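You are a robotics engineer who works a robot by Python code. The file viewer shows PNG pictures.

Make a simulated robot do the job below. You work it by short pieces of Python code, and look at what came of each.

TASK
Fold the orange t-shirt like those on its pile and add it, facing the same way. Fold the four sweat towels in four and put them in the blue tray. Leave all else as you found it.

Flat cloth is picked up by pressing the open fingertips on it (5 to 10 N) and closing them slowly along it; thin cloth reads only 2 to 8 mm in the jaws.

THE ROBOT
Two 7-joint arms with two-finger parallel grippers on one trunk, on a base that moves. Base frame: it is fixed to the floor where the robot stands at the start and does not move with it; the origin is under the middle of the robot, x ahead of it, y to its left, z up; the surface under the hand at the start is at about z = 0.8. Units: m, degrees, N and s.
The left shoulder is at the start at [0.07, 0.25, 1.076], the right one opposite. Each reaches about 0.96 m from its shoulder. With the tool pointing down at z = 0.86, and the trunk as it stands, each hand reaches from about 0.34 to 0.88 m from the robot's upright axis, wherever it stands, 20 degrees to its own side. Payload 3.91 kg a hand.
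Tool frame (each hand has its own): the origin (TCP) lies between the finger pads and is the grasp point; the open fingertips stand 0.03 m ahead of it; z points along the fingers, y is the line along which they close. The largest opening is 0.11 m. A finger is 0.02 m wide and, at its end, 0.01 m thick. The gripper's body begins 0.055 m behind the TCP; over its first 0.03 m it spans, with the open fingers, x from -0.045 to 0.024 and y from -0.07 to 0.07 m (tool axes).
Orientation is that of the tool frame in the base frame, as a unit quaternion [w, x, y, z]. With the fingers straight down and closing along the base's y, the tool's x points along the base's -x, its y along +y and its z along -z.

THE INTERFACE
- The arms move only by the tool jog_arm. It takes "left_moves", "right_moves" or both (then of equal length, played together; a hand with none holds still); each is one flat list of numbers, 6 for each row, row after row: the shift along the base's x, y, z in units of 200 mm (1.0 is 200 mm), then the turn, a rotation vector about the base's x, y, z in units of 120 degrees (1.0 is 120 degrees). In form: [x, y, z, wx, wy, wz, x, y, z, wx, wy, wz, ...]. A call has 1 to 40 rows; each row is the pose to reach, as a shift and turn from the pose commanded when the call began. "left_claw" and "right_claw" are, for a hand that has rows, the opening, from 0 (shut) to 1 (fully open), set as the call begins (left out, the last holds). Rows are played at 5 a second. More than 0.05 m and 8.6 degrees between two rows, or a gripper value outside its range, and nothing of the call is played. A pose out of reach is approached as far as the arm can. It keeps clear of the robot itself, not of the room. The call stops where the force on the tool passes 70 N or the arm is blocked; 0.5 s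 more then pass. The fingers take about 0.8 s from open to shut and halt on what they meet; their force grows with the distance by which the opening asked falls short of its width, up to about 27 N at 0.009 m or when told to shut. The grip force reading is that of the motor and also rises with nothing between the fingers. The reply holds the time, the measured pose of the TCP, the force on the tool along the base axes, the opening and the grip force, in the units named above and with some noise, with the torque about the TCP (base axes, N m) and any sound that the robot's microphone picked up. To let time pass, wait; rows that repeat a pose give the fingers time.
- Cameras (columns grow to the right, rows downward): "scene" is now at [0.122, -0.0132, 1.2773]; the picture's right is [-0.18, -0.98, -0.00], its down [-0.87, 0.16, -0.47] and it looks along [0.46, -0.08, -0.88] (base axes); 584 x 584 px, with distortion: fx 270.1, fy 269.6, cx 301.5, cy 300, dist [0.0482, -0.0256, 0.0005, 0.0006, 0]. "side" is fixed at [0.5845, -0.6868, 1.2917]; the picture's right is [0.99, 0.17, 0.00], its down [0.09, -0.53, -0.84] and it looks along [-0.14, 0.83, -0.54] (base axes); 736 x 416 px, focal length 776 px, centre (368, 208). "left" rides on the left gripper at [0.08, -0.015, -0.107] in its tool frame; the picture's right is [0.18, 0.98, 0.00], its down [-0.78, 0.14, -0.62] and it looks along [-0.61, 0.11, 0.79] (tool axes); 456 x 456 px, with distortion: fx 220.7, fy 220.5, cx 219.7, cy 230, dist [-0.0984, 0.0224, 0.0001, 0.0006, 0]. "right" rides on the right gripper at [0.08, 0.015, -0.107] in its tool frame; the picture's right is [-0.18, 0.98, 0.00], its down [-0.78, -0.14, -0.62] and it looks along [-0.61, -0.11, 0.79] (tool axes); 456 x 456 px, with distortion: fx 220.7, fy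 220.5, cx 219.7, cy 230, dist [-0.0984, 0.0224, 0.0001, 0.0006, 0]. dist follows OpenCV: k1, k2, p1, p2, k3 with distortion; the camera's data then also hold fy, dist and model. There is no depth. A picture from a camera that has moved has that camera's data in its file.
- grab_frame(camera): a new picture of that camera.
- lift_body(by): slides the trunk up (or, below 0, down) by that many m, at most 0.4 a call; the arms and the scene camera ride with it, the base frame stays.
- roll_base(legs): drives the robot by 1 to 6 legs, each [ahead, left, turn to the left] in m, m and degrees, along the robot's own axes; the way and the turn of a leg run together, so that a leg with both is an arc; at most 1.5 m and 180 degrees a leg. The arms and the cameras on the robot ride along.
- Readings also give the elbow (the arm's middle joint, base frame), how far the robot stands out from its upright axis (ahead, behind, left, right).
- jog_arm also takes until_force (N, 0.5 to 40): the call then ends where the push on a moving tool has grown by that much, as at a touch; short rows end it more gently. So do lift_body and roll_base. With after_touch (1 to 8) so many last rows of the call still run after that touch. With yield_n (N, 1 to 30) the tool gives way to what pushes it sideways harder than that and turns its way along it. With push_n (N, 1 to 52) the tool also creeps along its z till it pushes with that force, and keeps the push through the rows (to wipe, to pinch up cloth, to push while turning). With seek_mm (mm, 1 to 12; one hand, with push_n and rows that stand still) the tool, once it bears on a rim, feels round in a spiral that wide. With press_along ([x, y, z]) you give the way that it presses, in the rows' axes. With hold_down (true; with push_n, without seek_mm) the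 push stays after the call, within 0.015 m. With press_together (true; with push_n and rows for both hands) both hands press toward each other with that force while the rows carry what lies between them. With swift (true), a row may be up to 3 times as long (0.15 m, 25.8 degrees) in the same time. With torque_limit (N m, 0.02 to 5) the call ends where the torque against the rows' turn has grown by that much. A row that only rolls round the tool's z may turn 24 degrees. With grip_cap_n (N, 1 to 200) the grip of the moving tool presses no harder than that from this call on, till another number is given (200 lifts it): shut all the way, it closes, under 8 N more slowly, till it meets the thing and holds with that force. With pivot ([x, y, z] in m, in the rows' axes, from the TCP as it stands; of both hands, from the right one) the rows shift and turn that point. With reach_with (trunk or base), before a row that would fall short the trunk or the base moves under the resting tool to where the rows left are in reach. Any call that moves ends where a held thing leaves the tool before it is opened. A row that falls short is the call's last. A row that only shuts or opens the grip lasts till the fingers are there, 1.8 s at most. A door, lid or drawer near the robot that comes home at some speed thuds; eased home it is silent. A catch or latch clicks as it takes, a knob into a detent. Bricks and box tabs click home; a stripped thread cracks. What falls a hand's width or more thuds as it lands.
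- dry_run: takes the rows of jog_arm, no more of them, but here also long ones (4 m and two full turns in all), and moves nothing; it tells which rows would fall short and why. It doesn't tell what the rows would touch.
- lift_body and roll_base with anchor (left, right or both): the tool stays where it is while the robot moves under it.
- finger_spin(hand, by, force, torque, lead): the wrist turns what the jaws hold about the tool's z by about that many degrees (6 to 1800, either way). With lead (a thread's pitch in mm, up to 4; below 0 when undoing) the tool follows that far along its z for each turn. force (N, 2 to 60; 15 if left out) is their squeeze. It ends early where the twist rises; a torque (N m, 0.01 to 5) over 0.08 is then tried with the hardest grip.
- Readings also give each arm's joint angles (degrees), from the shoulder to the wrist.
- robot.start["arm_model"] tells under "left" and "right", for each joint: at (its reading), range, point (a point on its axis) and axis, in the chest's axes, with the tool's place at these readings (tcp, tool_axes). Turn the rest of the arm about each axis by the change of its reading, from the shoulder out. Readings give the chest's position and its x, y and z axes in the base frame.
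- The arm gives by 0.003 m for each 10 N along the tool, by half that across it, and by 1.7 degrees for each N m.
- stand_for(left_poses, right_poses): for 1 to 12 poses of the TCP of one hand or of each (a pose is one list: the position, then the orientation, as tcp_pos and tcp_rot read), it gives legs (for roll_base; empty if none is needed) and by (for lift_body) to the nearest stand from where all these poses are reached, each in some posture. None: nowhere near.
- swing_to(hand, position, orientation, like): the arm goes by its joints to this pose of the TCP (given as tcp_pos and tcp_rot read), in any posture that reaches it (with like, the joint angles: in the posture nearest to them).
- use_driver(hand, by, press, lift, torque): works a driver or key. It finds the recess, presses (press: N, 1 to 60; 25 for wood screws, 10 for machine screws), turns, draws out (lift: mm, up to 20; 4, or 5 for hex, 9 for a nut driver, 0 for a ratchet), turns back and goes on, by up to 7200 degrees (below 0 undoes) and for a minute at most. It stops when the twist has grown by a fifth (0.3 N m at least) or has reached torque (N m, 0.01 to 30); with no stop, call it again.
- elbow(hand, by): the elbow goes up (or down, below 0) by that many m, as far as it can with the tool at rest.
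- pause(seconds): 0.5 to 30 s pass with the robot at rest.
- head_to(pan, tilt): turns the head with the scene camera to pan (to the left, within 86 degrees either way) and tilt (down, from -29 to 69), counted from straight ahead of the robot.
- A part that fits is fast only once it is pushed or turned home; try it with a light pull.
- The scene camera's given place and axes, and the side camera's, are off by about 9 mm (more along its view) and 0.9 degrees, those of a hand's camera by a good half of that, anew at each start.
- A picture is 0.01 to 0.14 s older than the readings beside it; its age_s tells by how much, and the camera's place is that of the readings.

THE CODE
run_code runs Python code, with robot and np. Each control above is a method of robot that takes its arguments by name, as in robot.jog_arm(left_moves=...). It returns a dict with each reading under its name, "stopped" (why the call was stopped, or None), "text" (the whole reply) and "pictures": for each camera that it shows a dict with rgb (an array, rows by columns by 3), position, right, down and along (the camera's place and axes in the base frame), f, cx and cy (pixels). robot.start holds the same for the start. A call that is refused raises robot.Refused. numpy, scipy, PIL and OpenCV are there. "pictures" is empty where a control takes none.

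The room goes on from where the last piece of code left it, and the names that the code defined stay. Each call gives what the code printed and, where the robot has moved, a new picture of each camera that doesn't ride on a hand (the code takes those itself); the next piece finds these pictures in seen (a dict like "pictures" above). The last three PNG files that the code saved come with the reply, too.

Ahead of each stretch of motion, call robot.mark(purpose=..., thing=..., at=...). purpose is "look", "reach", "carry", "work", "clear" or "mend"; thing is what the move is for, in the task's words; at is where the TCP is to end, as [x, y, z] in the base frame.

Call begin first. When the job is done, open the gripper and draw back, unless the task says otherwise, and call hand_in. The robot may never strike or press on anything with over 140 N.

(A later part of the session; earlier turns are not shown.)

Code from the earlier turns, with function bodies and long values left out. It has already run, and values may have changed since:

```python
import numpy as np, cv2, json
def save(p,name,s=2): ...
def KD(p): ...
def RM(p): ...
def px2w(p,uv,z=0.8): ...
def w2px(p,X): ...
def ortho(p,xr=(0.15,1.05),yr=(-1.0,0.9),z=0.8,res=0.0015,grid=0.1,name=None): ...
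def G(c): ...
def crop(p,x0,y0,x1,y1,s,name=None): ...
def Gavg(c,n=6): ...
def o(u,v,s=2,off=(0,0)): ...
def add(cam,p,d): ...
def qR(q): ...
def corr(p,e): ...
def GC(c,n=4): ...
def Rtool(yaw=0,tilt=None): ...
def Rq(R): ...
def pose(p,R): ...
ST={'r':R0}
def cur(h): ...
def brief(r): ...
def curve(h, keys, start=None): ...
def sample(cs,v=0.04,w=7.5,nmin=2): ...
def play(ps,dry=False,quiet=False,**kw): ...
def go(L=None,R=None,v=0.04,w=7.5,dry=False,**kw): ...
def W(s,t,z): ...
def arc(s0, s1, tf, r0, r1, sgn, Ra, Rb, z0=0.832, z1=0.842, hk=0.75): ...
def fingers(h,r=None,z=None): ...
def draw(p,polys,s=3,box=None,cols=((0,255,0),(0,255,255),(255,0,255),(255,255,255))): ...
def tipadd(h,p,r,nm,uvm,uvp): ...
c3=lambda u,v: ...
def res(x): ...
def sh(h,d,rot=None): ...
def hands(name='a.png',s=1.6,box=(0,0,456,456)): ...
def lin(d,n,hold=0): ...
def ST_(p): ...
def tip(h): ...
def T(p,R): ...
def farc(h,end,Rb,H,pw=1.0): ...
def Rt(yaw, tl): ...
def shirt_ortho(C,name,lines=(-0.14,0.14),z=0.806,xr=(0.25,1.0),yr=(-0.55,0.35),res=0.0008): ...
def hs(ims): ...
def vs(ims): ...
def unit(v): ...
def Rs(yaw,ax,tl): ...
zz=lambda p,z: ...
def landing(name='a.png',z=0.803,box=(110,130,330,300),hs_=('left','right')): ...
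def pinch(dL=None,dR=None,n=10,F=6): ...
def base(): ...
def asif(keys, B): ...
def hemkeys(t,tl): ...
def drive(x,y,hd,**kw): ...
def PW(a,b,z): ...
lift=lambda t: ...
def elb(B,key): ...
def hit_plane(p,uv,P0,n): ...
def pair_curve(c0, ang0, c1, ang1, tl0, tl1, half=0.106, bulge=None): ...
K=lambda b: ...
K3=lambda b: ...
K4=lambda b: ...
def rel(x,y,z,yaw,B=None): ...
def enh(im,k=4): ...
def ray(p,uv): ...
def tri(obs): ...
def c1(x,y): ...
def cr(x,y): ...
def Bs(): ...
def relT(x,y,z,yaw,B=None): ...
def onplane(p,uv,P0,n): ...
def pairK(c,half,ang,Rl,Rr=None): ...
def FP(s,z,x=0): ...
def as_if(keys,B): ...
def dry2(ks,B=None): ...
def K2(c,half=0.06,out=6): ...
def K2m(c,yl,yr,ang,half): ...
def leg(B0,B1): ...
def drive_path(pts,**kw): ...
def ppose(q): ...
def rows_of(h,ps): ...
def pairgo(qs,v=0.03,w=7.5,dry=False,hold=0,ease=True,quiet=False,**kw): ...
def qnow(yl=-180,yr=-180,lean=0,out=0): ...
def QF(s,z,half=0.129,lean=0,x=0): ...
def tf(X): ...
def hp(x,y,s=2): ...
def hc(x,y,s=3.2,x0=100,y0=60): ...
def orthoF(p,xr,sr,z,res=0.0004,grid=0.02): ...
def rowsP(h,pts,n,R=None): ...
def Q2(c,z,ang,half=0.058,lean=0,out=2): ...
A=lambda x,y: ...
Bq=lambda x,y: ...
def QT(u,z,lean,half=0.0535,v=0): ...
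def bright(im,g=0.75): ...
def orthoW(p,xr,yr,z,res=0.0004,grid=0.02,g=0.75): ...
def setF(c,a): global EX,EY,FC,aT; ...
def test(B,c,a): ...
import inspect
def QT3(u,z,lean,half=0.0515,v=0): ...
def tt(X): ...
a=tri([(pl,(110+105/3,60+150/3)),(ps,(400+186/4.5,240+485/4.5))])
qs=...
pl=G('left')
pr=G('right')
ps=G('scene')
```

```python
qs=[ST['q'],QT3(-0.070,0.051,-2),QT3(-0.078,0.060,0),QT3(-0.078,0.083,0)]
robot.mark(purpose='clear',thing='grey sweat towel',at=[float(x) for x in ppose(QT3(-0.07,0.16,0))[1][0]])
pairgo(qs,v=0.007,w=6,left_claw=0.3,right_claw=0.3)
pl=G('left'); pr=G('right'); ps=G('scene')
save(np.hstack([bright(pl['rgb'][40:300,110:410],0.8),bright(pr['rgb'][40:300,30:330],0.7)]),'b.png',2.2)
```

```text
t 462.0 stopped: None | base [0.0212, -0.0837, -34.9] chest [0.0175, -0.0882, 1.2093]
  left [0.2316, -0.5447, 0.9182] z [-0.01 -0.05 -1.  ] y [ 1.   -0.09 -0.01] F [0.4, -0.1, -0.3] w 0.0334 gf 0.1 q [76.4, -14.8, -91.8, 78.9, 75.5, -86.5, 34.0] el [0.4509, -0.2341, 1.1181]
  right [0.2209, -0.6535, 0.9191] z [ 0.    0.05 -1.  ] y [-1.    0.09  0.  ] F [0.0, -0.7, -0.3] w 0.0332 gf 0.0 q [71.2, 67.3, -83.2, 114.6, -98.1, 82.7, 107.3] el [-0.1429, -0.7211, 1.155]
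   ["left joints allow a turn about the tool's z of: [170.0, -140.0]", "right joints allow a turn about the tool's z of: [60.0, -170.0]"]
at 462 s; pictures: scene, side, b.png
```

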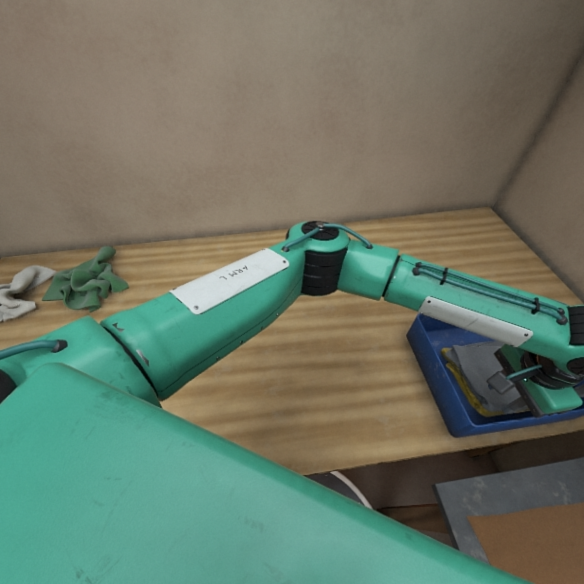

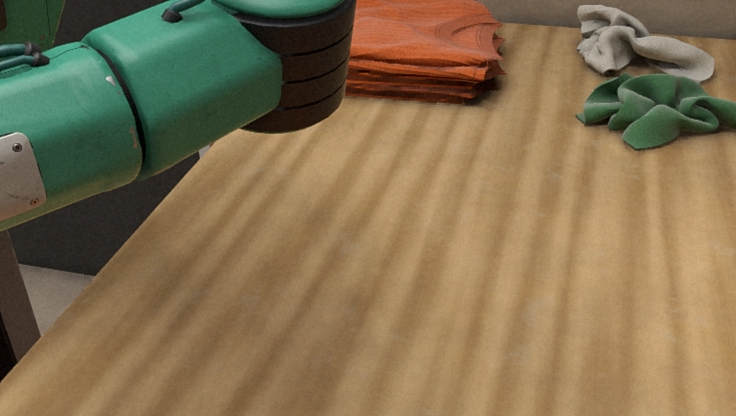

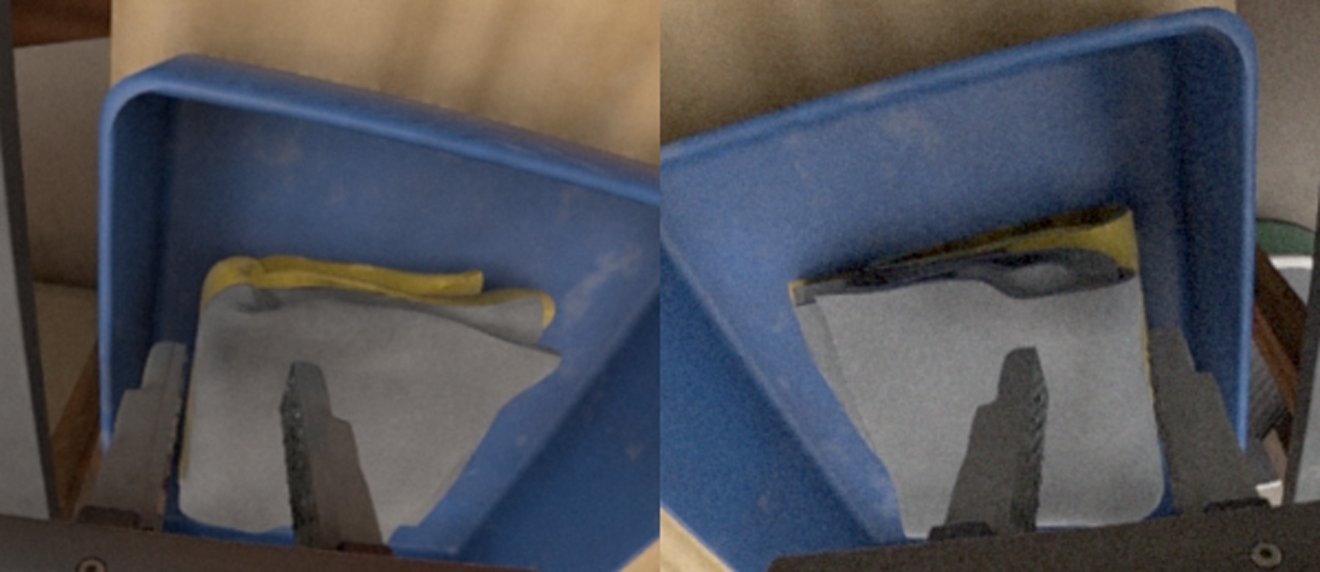

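```python
ps=Gavg('scene',6); sd=Gavg('side',6)
print(type(ps))
save(bright(sd['rgb'][0:160,560:736],0.8),'a.png',6)
save(bright(ps['rgb'][235:335,0:140],0.8),'b.png',7)
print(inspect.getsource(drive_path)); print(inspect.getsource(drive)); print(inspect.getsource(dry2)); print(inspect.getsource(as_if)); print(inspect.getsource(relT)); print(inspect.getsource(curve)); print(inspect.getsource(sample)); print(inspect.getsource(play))
```

```text
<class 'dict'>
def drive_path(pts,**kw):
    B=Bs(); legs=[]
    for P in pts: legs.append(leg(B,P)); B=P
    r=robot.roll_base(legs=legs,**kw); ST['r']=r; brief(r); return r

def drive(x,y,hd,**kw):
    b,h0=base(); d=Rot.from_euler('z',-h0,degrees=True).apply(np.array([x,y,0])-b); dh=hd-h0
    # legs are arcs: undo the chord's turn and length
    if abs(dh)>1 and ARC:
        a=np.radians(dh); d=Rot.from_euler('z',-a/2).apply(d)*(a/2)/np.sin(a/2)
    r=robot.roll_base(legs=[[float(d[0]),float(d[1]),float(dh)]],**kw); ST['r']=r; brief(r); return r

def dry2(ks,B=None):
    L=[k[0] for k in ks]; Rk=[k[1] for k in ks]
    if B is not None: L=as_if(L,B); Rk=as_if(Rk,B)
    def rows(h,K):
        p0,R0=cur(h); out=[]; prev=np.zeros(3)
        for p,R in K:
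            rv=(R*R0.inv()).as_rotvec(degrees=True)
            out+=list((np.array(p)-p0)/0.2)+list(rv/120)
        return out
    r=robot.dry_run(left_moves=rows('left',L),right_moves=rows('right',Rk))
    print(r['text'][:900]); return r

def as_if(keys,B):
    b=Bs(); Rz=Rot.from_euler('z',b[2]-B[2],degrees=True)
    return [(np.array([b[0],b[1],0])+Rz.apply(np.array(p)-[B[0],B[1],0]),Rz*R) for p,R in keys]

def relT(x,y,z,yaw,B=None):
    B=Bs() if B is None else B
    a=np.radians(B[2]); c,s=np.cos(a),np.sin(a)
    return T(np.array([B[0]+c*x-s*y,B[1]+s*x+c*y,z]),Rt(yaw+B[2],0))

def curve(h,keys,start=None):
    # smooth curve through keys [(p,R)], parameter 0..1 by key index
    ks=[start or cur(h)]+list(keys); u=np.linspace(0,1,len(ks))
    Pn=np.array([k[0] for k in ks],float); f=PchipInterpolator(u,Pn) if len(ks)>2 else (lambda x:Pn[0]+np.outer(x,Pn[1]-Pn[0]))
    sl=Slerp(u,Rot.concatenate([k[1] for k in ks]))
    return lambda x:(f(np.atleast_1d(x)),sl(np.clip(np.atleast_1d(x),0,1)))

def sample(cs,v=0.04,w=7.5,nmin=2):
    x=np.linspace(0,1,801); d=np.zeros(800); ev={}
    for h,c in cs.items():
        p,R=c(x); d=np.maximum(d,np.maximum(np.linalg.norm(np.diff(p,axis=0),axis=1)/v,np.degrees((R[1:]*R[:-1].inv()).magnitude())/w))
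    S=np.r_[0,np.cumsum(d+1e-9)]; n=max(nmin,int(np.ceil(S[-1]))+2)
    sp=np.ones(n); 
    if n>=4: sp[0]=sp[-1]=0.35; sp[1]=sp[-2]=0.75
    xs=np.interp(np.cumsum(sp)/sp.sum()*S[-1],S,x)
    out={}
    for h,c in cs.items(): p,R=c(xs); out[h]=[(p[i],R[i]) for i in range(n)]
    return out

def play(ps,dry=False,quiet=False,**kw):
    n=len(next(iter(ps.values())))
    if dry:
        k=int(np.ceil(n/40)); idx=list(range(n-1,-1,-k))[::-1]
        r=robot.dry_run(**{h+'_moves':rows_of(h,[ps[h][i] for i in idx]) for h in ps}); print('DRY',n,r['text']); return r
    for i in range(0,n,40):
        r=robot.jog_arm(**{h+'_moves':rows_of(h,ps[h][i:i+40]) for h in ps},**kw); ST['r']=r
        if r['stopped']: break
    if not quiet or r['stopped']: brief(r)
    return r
at 462 s; pictures: a.png, b.png
```

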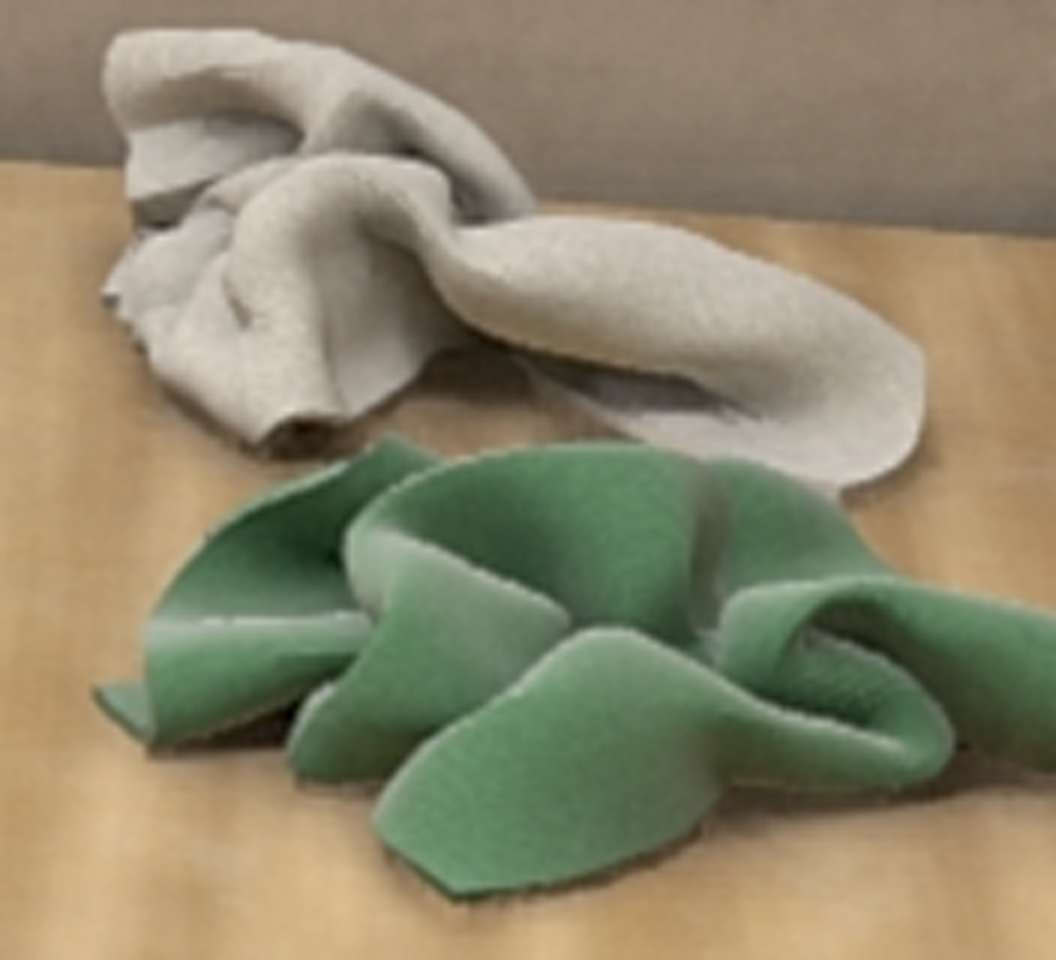

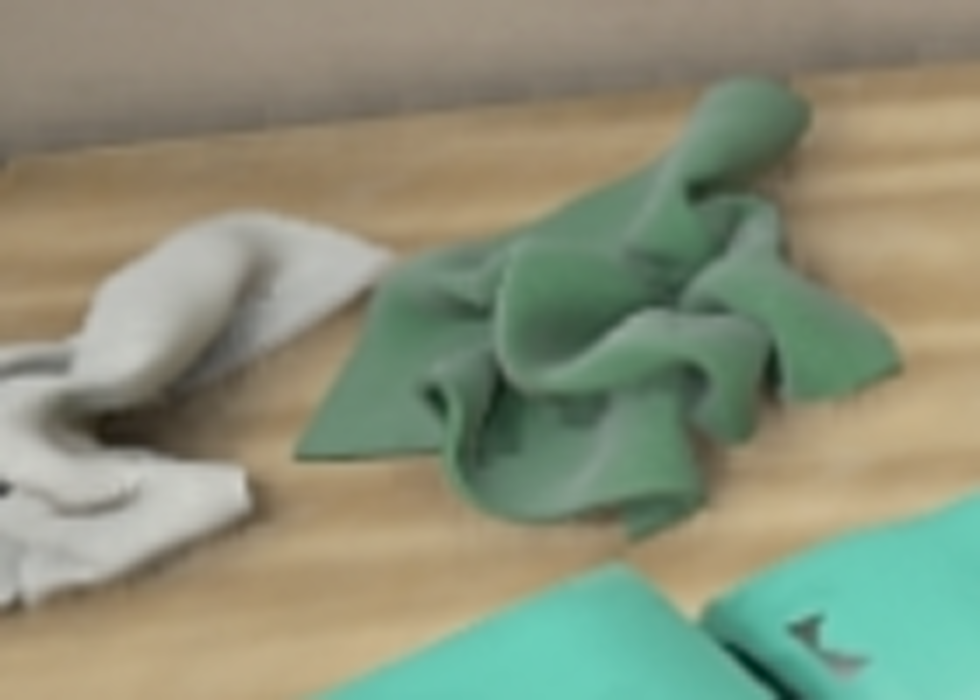

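```python
for nm,a,b in [('C1',(900/7,235+368/7),(560+455/6,893/6)),('C2',(635/7,235+538/7),(560+93/6,692/6)),('C3',(297/7,235+458/7),(560+385/6,436/6)),('W1',(395/7,235+258/7),(560+838/6,497/6)),('W2',(248/7,235+492/7),(560+262/6,440/6))]:
    print(nm,tri([(ps,a),(sd,b)]),px2w(ps,a,0.804).round(3),px2w(sd,b,0.804).round(3))
save(hs([orthoW(ps,(0.66,1.02),(0.2,0.72),0.81,0.0007),orthoW(sd,(0.66,1.02),(0.2,0.72),0.81,0.0007)]),'a.png',1)
```

```text
C1 (array([0.7735, 0.2457, 0.8122]), array([0.007, 0.007])) [[0.772 0.246 0.804]] [[0.783 0.274 0.804]]
C2 (array([0.7015, 0.3307, 0.8141]), array([0.0069, 0.0069])) [[0.702 0.332 0.804]] [[0.71  0.366 0.804]]
C3 (array([0.7771, 0.471 , 0.8205]), array([0.0127, 0.0127])) [[0.776 0.474 0.804]] [[0.796 0.541 0.804]]
W1 (array([0.8903, 0.4675, 0.8161]), array([0.0092, 0.0092])) [[0.891 0.47  0.804]] [[0.908 0.518 0.804]]
W2 (array([0.7518, 0.4759, 0.8216]), array([0.0056, 0.0056])) [[0.762 0.488 0.804]] [[0.763 0.532 0.804]]
at 462 s; pictures: a.png
```

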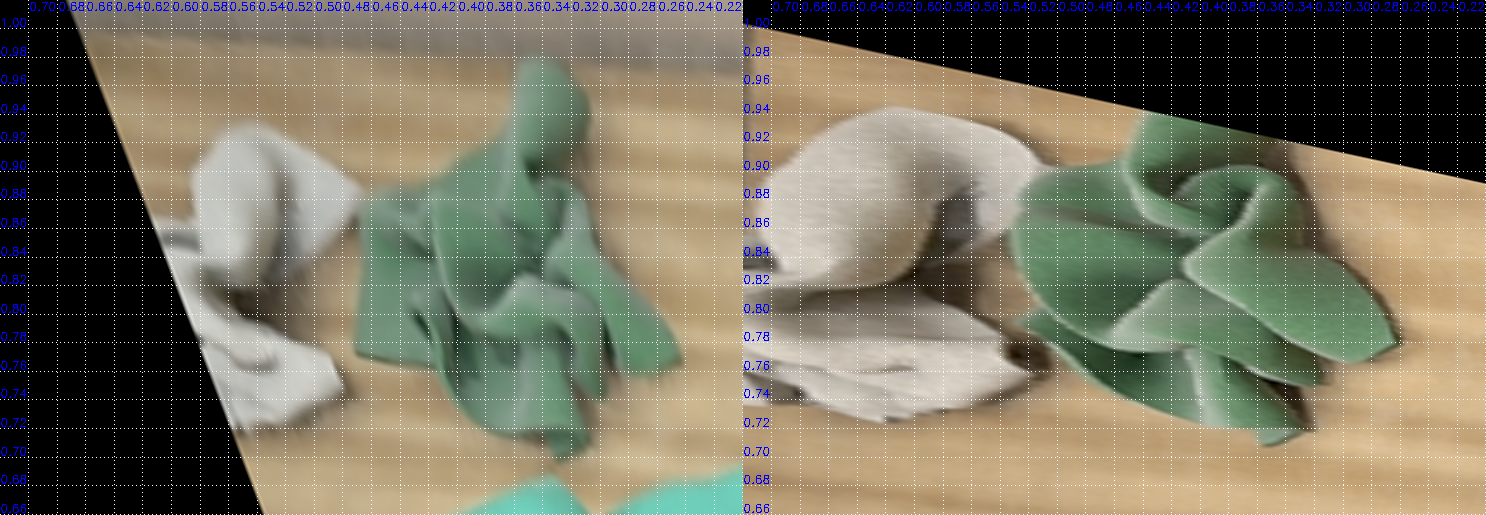

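```python
qa=QT3(-0.07,0.16,0); La,Ra=ppose(qa)
Lk=[La,T([0.36,-0.43,1.02],Rt(-75,0)),T([0.58,-0.12,1.02],Rt(-25,0)),T([0.74,0.17,0.96],Rt(30,0)),T([0.775,0.255,0.895],Rt(50,0))]
Rk=[Ra,T([0.25,-0.66,1.0],Rt(92,0)),T([0.27,-0.66,1.02],Rt(105,0)),T([0.28,-0.66,1.025],Rt(118,0)),T([0.285,-0.66,1.025],Rt(125,0))]
r=go(Lk,Rk,v=0.045,w=8,dry=True)
r=dry2([(Lk[2],Rk[-1]),(Lk[-1],Rk[-1]),(T([0.78,0.27,0.803],Rt(50,0)),Rk[-1]),(T([0.73,0.1,0.803],Rt(50,0)),Rk[-1]),(T([0.70,-0.1,0.803],Rt(50,0)),Rk[-1]),(T([0.62,-0.26,0.803],Rt(40,0)),Rk[-1]),(T([0.50,-0.37,0.803],Rt(30,0)),Rk[-1])])
```

```text
DRY 28 every row is in reach
every row is in reach
at 462 s; pictures: scene, side
```

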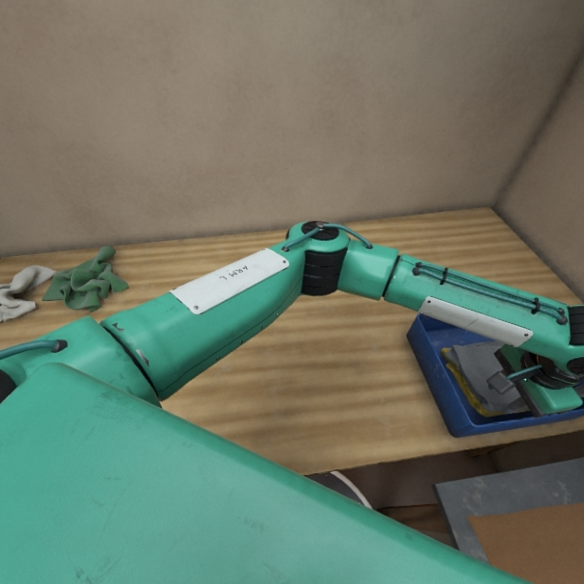

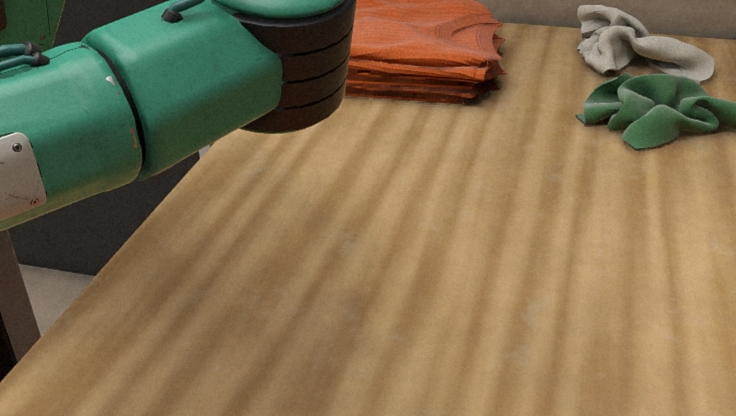

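```python
robot.mark(purpose='reach',thing='green sweat towel',at=[0.78,0.268,0.835])
r=go(Lk,Rk,v=0.045,w=8,left_claw=0.2)
pl=Gavg('left',4); ps=Gavg('scene',3)
save(bright(pl['rgb'],0.8),'a.png',2)
save(orthoW(pl,(0.68,0.9),(0.18,0.42),0.805,0.0003),'b.png',1)
pr=Gavg('right',3); save(bright(pr['rgb'],0.7),'c.png',1.6)
```

```text
t 468.7 stopped: None | base [0.0212, -0.0836, -34.9] chest [0.0179, -0.0863, 1.2096]
  left [0.775, 0.2545, 0.9258] z [-0.  0. -1.] y [-0.76  0.64  0.  ] F [0.4, 0.2, -0.3] w 0.0225 gf 0.0 q [62.0, 92.8, -77.5, 86.0, 92.3, -74.8, 78.1] el [0.45, 0.4049, 1.2129]
  right [0.2847, -0.6591, 1.0556] z [-0. -0. -1.] y [-0.82 -0.57  0.01] F [0.4, -0.6, -0.4] w 0.0332 gf 0.1 q [85.4, 58.5, -78.5, 108.5, -90.2, 98.2, 69.9] el [-0.076, -0.731, 1.1951]
   ["left joints allow a turn about the tool's z of: [250.0, -90.0]", "right joints allow a turn about the tool's z of: [100.0, -240.0]"]
at 469 s; pictures: scene, side, a.png, b.png, c.png
```

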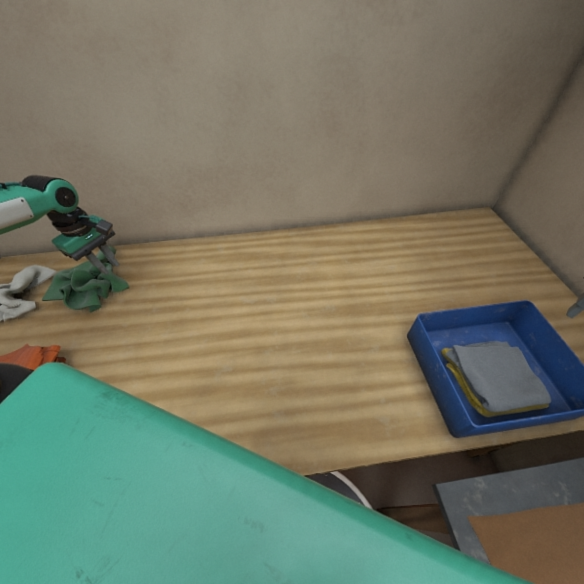

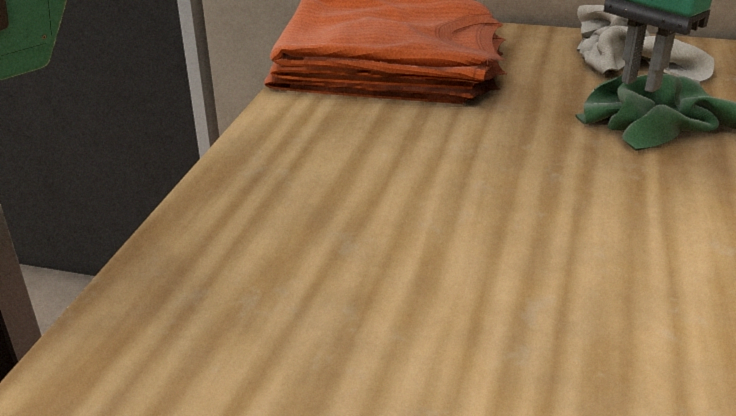

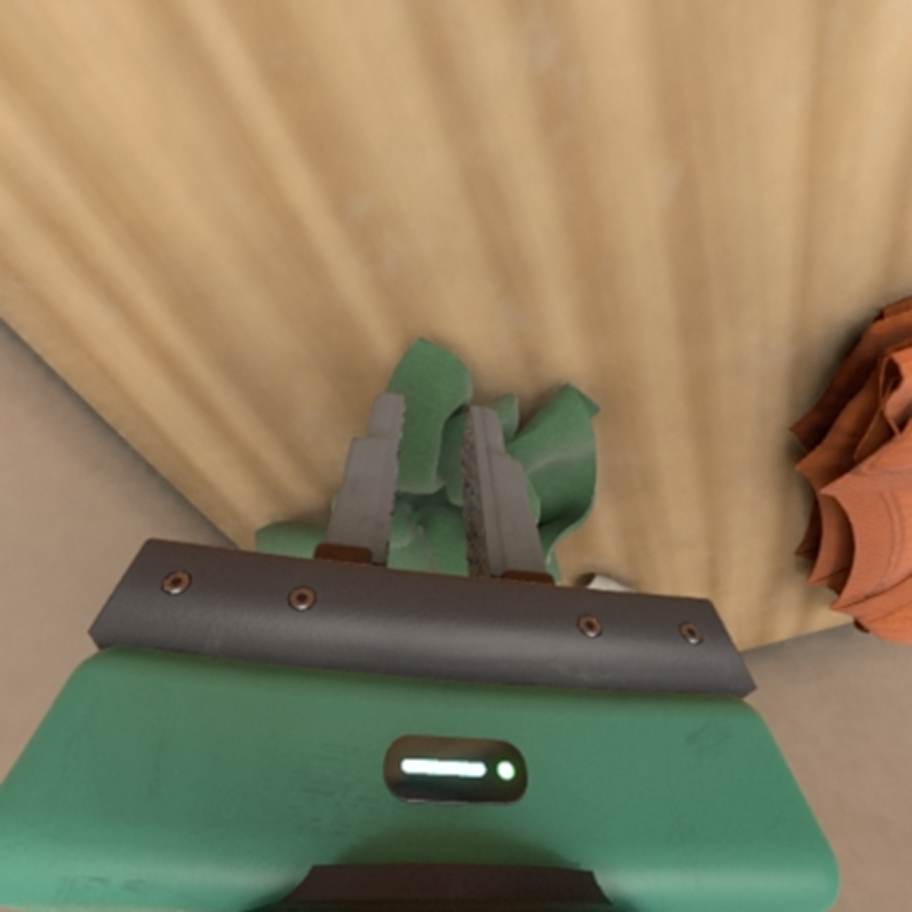

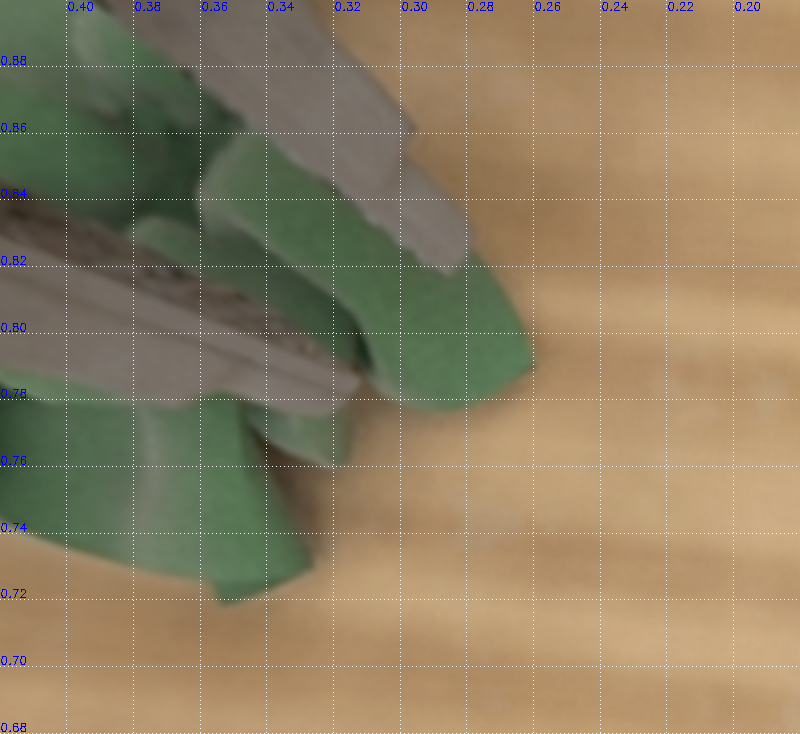

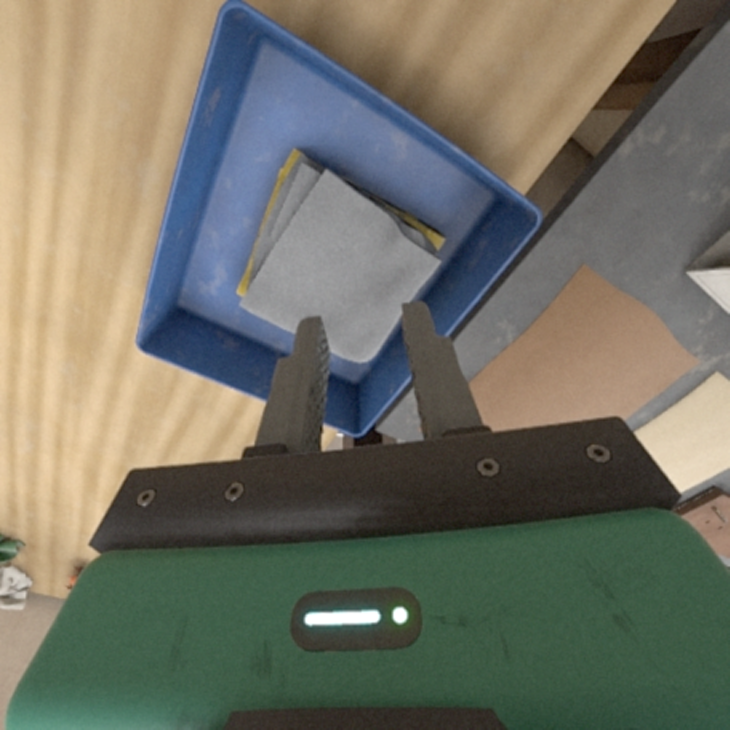

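```python
robot.mark(purpose='reach',thing='green sweat towel',at=[0.798,0.283,0.835])
r=go([T([0.792,0.274,0.85],Rt(57,0)),T([0.798,0.283,0.809],Rt(60,0))],None,v=0.025,left_claw=0.1)
r=robot.jog_arm(left_moves=lin([0,0,0],3),push_n=3); ST['r']=r; brief(r)
pl=Gavg('left',3); sd=Gavg('side',3)
save(bright(pl['rgb'][40:330,60:400],0.8),'a.png',2.5); save(bright(sd['rgb'][0:180,540:736],0.8),'b.png',4.5)
```

```text
t 470.3 stopped: None | base [0.0212, -0.0837, -34.9] chest [0.0177, -0.0865, 1.2097]
  left [0.7985, 0.2831, 0.8395] z [-0. -0. -1.] y [-0.87  0.5   0.  ] F [0.9, -0.1, 3.2] w 0.0113 gf 0.0 q [55.3, 86.6, -81.4, 73.5, 96.1, -64.5, 80.7] el [0.4771, 0.383, 1.1871]
  right [0.2845, -0.6592, 1.0557] z [-0.   -0.01 -1.  ] y [-0.82 -0.57  0.01] F [0.2, -0.8, -0.1] w 0.0332 gf 0.0 q [85.4, 58.5, -78.5, 108.5, -90.2, 98.1, 69.9] el [-0.076, -0.731, 1.1951]
   ["left joints allow a turn about the tool's z of: [250.0, -90.0]"]
t 471.1 stopped: None | base [0.0212, -0.0837, -34.9] chest [0.0178, -0.0865, 1.2096]
  left [0.7985, 0.2831, 0.8394] z [-0. -0. -1.] y [-0.87  0.5   0.  ] F [0.9, -0.1, 3.6] w 0.0113 gf 0.1 q [55.3, 86.6, -81.4, 73.5, 96.0, -64.5, 80.8] el [0.4771, 0.383, 1.1871]
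  right [0.2846, -0.6592, 1.0555] z [-0. -0. -1.] y [-0.82 -0.57  0.01] F [0.2, -0.5, -0.2] w 0.0332 gf 0.1 q [85.3, 58.5, -78.5, 108.5, -90.2, 98.2, 69.9] el [-0.076, -0.731, 1.1951]
   ["left joints allow a turn about the tool's z of: [250.0, -90.0]"]
at 471 s; pictures: scene, side, a.png, b.png
```

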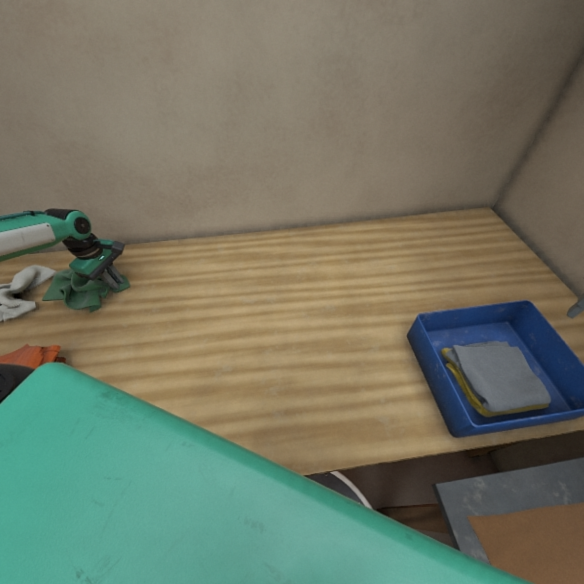

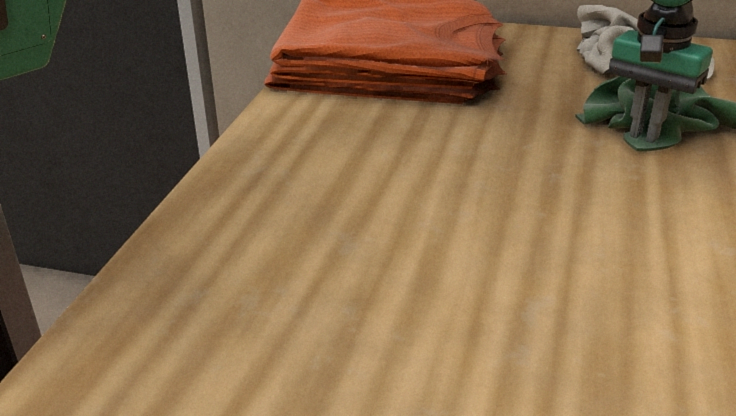

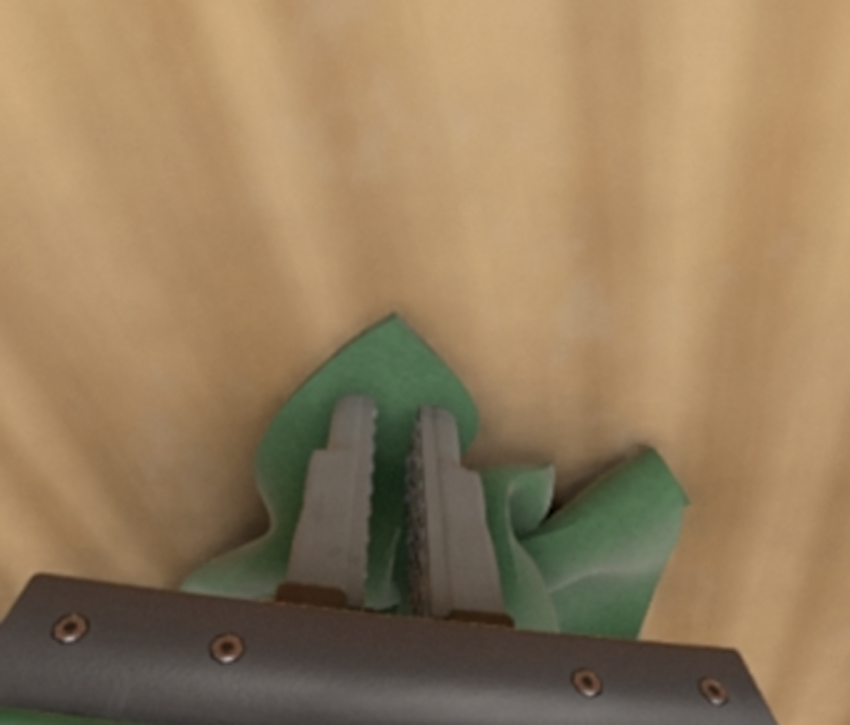

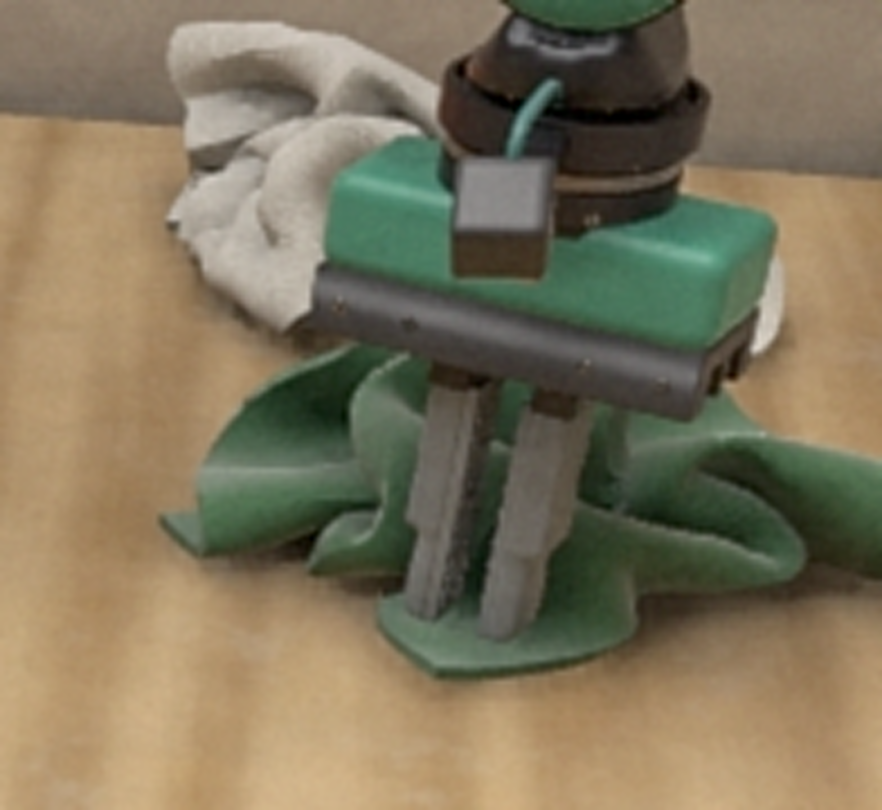

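```python
robot.mark(purpose='work',thing='green sweat towel',at=[0.70,-0.10,0.836])
z=tip('left')[2]
r=go([T([0.748,0.12,z-0.002],Rt(66,0)),T([0.70,-0.10,z-0.004],Rt(66,0))],None,v=0.022,push_n=3)
sd=Gavg('side',3); ps=Gavg('scene',3)
save(bright(ps['rgb'][200:420,60:340],0.8),'a.png',3.5)
```

```text
t 475.7 stopped: None | base [0.0212, -0.0836, -34.9] chest [0.018, -0.0871, 1.2097]
  left [0.6987, -0.1003, 0.838] z [ 0.    0.01 -1.  ] y [-0.91  0.41  0.  ] F [0.9, 1.5, 3.2] w 0.0113 gf 0.3 q [59.0, 58.9, -75.2, 96.5, 72.8, -80.2, 138.0] el [0.5669, 0.2389, 1.0988]
  right [0.2843, -0.6597, 1.0558] z [-0. -0. -1.] y [-0.82 -0.57  0.01] F [0.2, -0.8, -0.4] w 0.0332 gf 0.0 q [85.4, 58.5, -78.5, 108.5, -90.2, 98.2, 69.9] el [-0.076, -0.731, 1.1951]
   ["left joints allow a turn about the tool's z of: [310.0, -30.0]"]
at 476 s; pictures: scene, side, a.png
```

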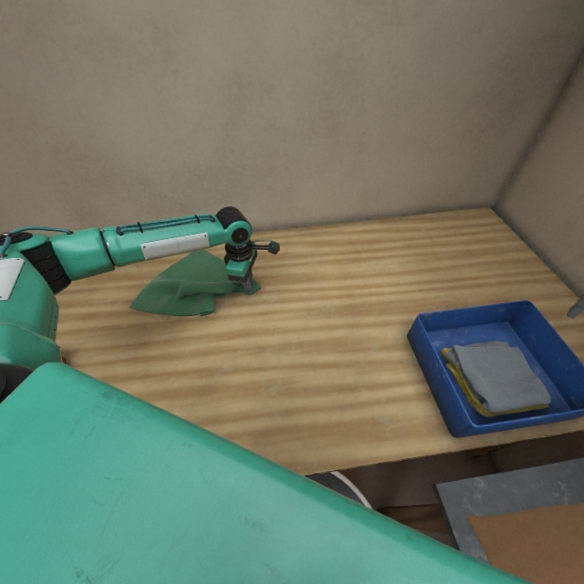

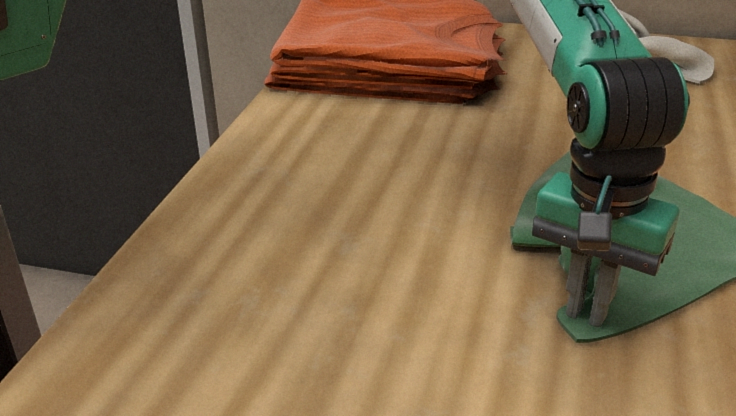

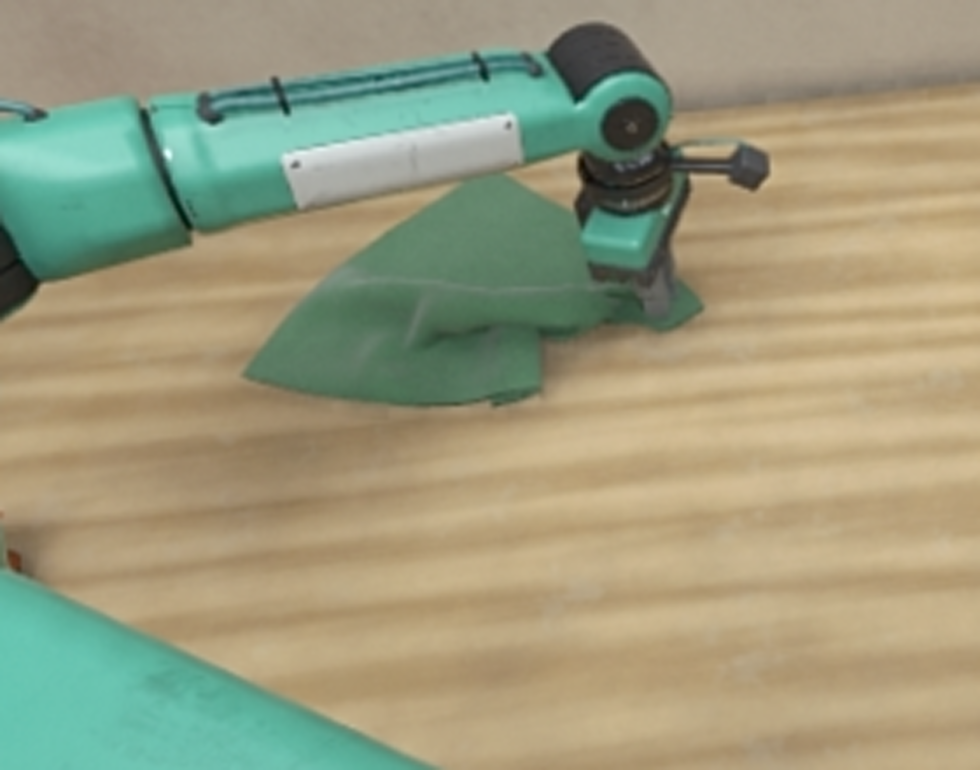

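```python
ps=Gavg('scene',8); sd=Gavg('side',6); pl=Gavg('left',4)
save(orthoW(ps,(0.56,0.96),(-0.18,0.28),0.81,0.0005),'a.png',1)
save(bright(sd['rgb'][130:360,480:736],0.75),'b.png',4)
save(bright(pl['rgb'][120:330,40:420],0.7),'c.png',3)
```

```text
at 476 s; pictures: a.png, b.png, c.png
```

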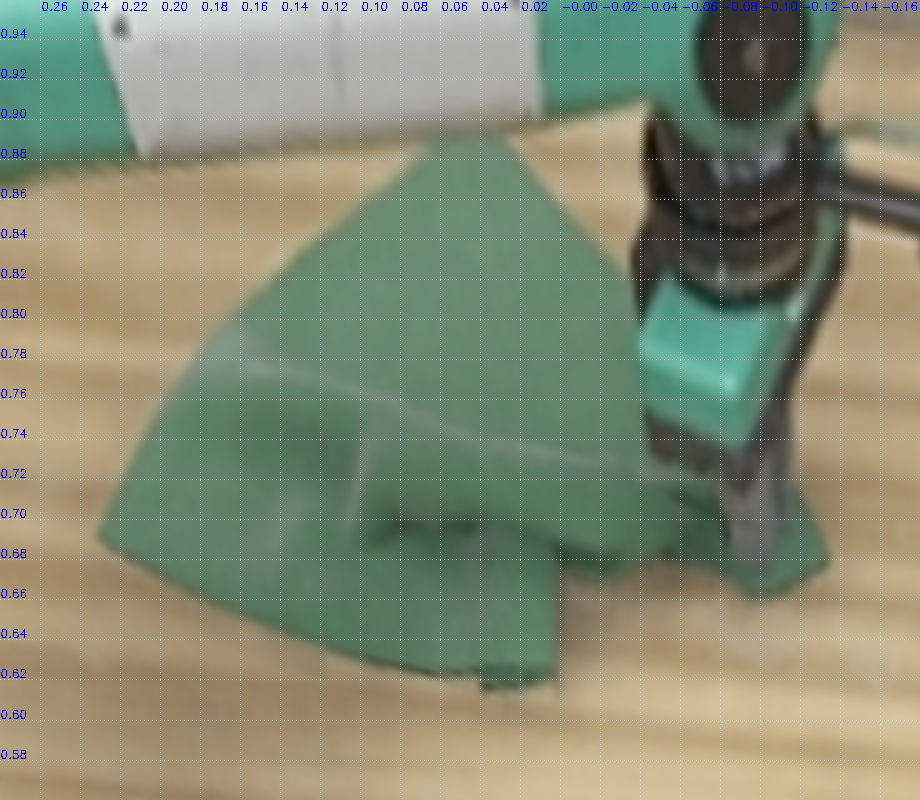

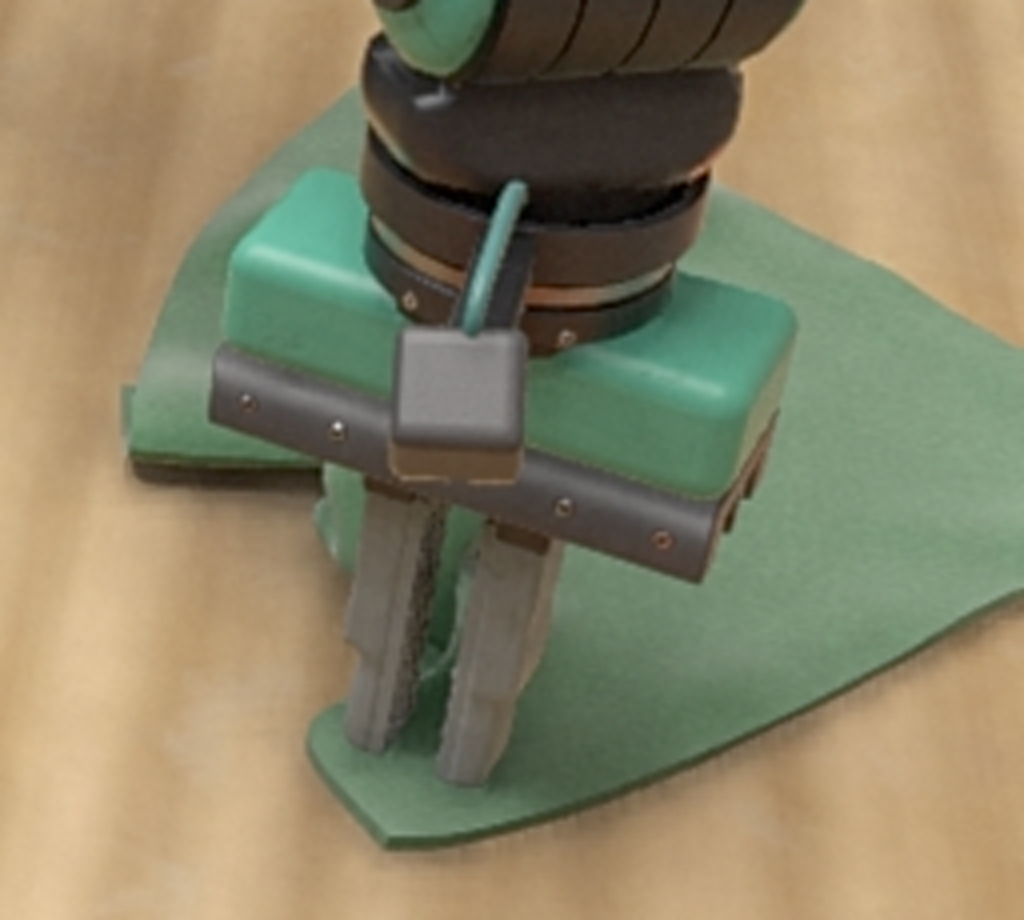

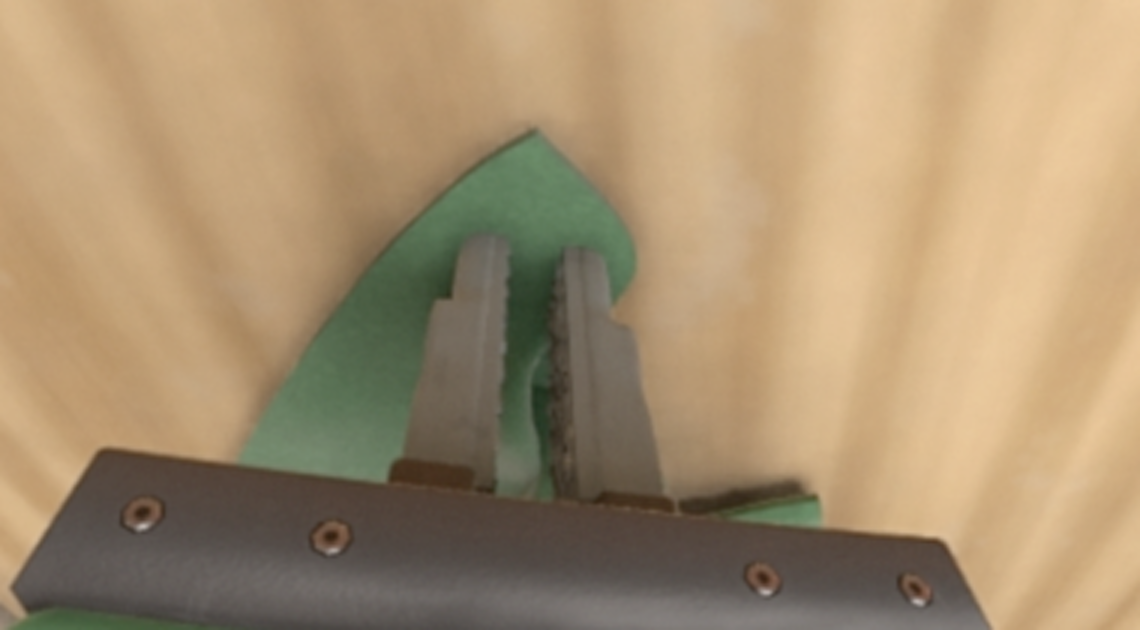

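```python
Rw=cur('right')
r=go([T([0.665,-0.24,0.806],Rt(66,0)),T([0.63,-0.38,0.805],Rt(64,0))],None,v=0.022,dry=True)
def QO(c,z,ang,half,lean=0,out=0): return np.array([c[0],c[1],z,ang,half,lean,-180,-360,out])
ks=[(T([0.63,-0.38,0.805],Rt(64,0)),Rw),(T([0.60,-0.25,0.88],Rt(20,0)),T([0.5,-0.55,1.0],Rt(125,0))),(T([0.582,-0.17,0.805],Rt(-17,0)),T([0.712,-0.30,0.805],Rt(127,0)))]
for ang in (160,):
    t=np.array([-np.sin(np.radians(ang)),np.cos(np.radians(ang))]); c0=np.array([0.645,-0.215])
    print(t)
    for s,z,ln in [(0,0.957,0),(0.075,0.914,12),(0.174,0.82,28)]:
        P=ppose(QO(c0+s*t,z,ang,0.1335,ln)); print(P[0][0].round(3),P[1][0].round(3),P[0][1].apply([0,0,1]).round(2)); ks.append(P)
r=dry2(ks)
```

```text
DRY 16 every row is in reach
[-0.34202014 -0.93969262]
[ 0.52  -0.169  0.987] [ 0.77  -0.261  0.987] [ 0.  0. -1.]
[ 0.496 -0.234  0.943] [ 0.747 -0.325  0.943] [-0.07 -0.2  -0.98]
[ 0.465 -0.32   0.846] [ 0.716 -0.411  0.846] [-0.16 -0.44 -0.88]
right hand would fall short: row 3, 4, 5, 6 (row 3: joint 2 at its end (1 is at the shoulder); short by 0.057 m and 0.0 degrees; no clear posture reaches the last pose from here; it does with the base 0.2 m ahead and 0.0 to the left; with reach_with the robot looks for a place from which the rows are in reach)
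at 476 s; pictures: scene, side
```

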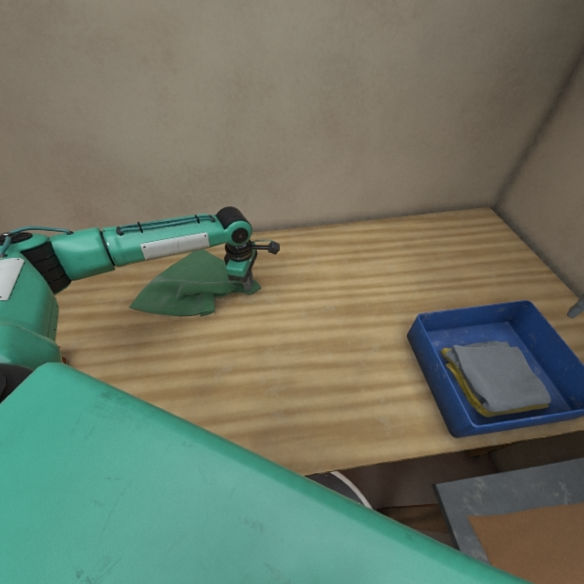

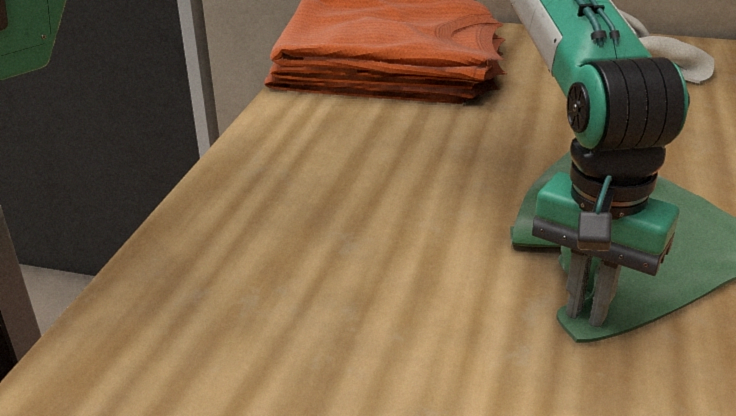

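```python
print([ (j['range']) for j in robot.start['arm_model']['right']['joints']] if 'joints' in robot.start['arm_model']['right'] else robot.start['arm_model']['right'])
Lp=T([0.6,0.2,0.95],Rt(0,0))
def okR(x,y,z=0.805,yaw=127,B=None):
    K=[T([0.45,-0.55,1.0],Rt(yaw,0)),T([x,y,z+0.1],Rt(yaw,0)),T([x,y,z],Rt(yaw,0))]
    if B is not None: K=[K[0]]+as_if(K[1:],B)
    r=robot.dry_run(left_moves=rows_of('left',[Lp]*3),right_moves=rows_of('right',K)); return 'every row' in r['text']
for x in (0.8,0.75,0.7,0.65,0.6,0.55,0.5):
    print(x,''.join('#' if okR(x,y) else '.' for y in np.arange(-0.05,-0.66,-0.05)))
print(np.arange(-0.05,-0.66,-0.05).round(2))
```

```text
{'at': [91.07, 70.74, -80.93, 126.69, -83.25, 97.96, -123.92], 'range': [[-66.0, 170.0], [-23.0, 147.0], [-147.0, 147.0], [2.0, 144.0], [-164.0, 164.0], [-115.0, 115.0], [-172.0, 172.0]], 'point': [[0.068, -0.1739, -0.0005], [0.068, -0.2495, -0.0004], [0.1076, -0.3628, 0.0004], [0.2185, -0.6206, 0.006], [0.2998, -0.5341, 0.0245], [0.4376, -0.3265, 0.059], [0.4373, -0.3264, 0.004]], 'axis': [[0.0, -1.0, 0.0005], [0.0206, -0.0005, -0.9998], [0.3298, -0.944, 0.0072], [-0.1691, -0.0515, 0.9842], [0.5477, 0.8253, 0.1373], [-0.8336, 0.5524, 0.0051], [-0.0049, 0.0018, -1.0]], 'slides': [False, False, False, False, False, False, False], 'tcp': [0.4366, -0.3261, -0.131], 'tool_axes': [[-1.0, -0.0067, 0.0049], [-0.0067, 1.0, 0.0019], [-0.0049, 0.0018, -1.0]]}
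0.8 .............
0.75 .............
0.7 .............
0.65 ....######...
0.6 ...##########
0.55 ..###########
0.5 .############
[-0.05 -0.1  -0.15 -0.2  -0.25 -0.3  -0.35 -0.4  -0.45 -0.5  -0.55 -0.6
 -0.65]
at 476 s; pictures: scene, side
```

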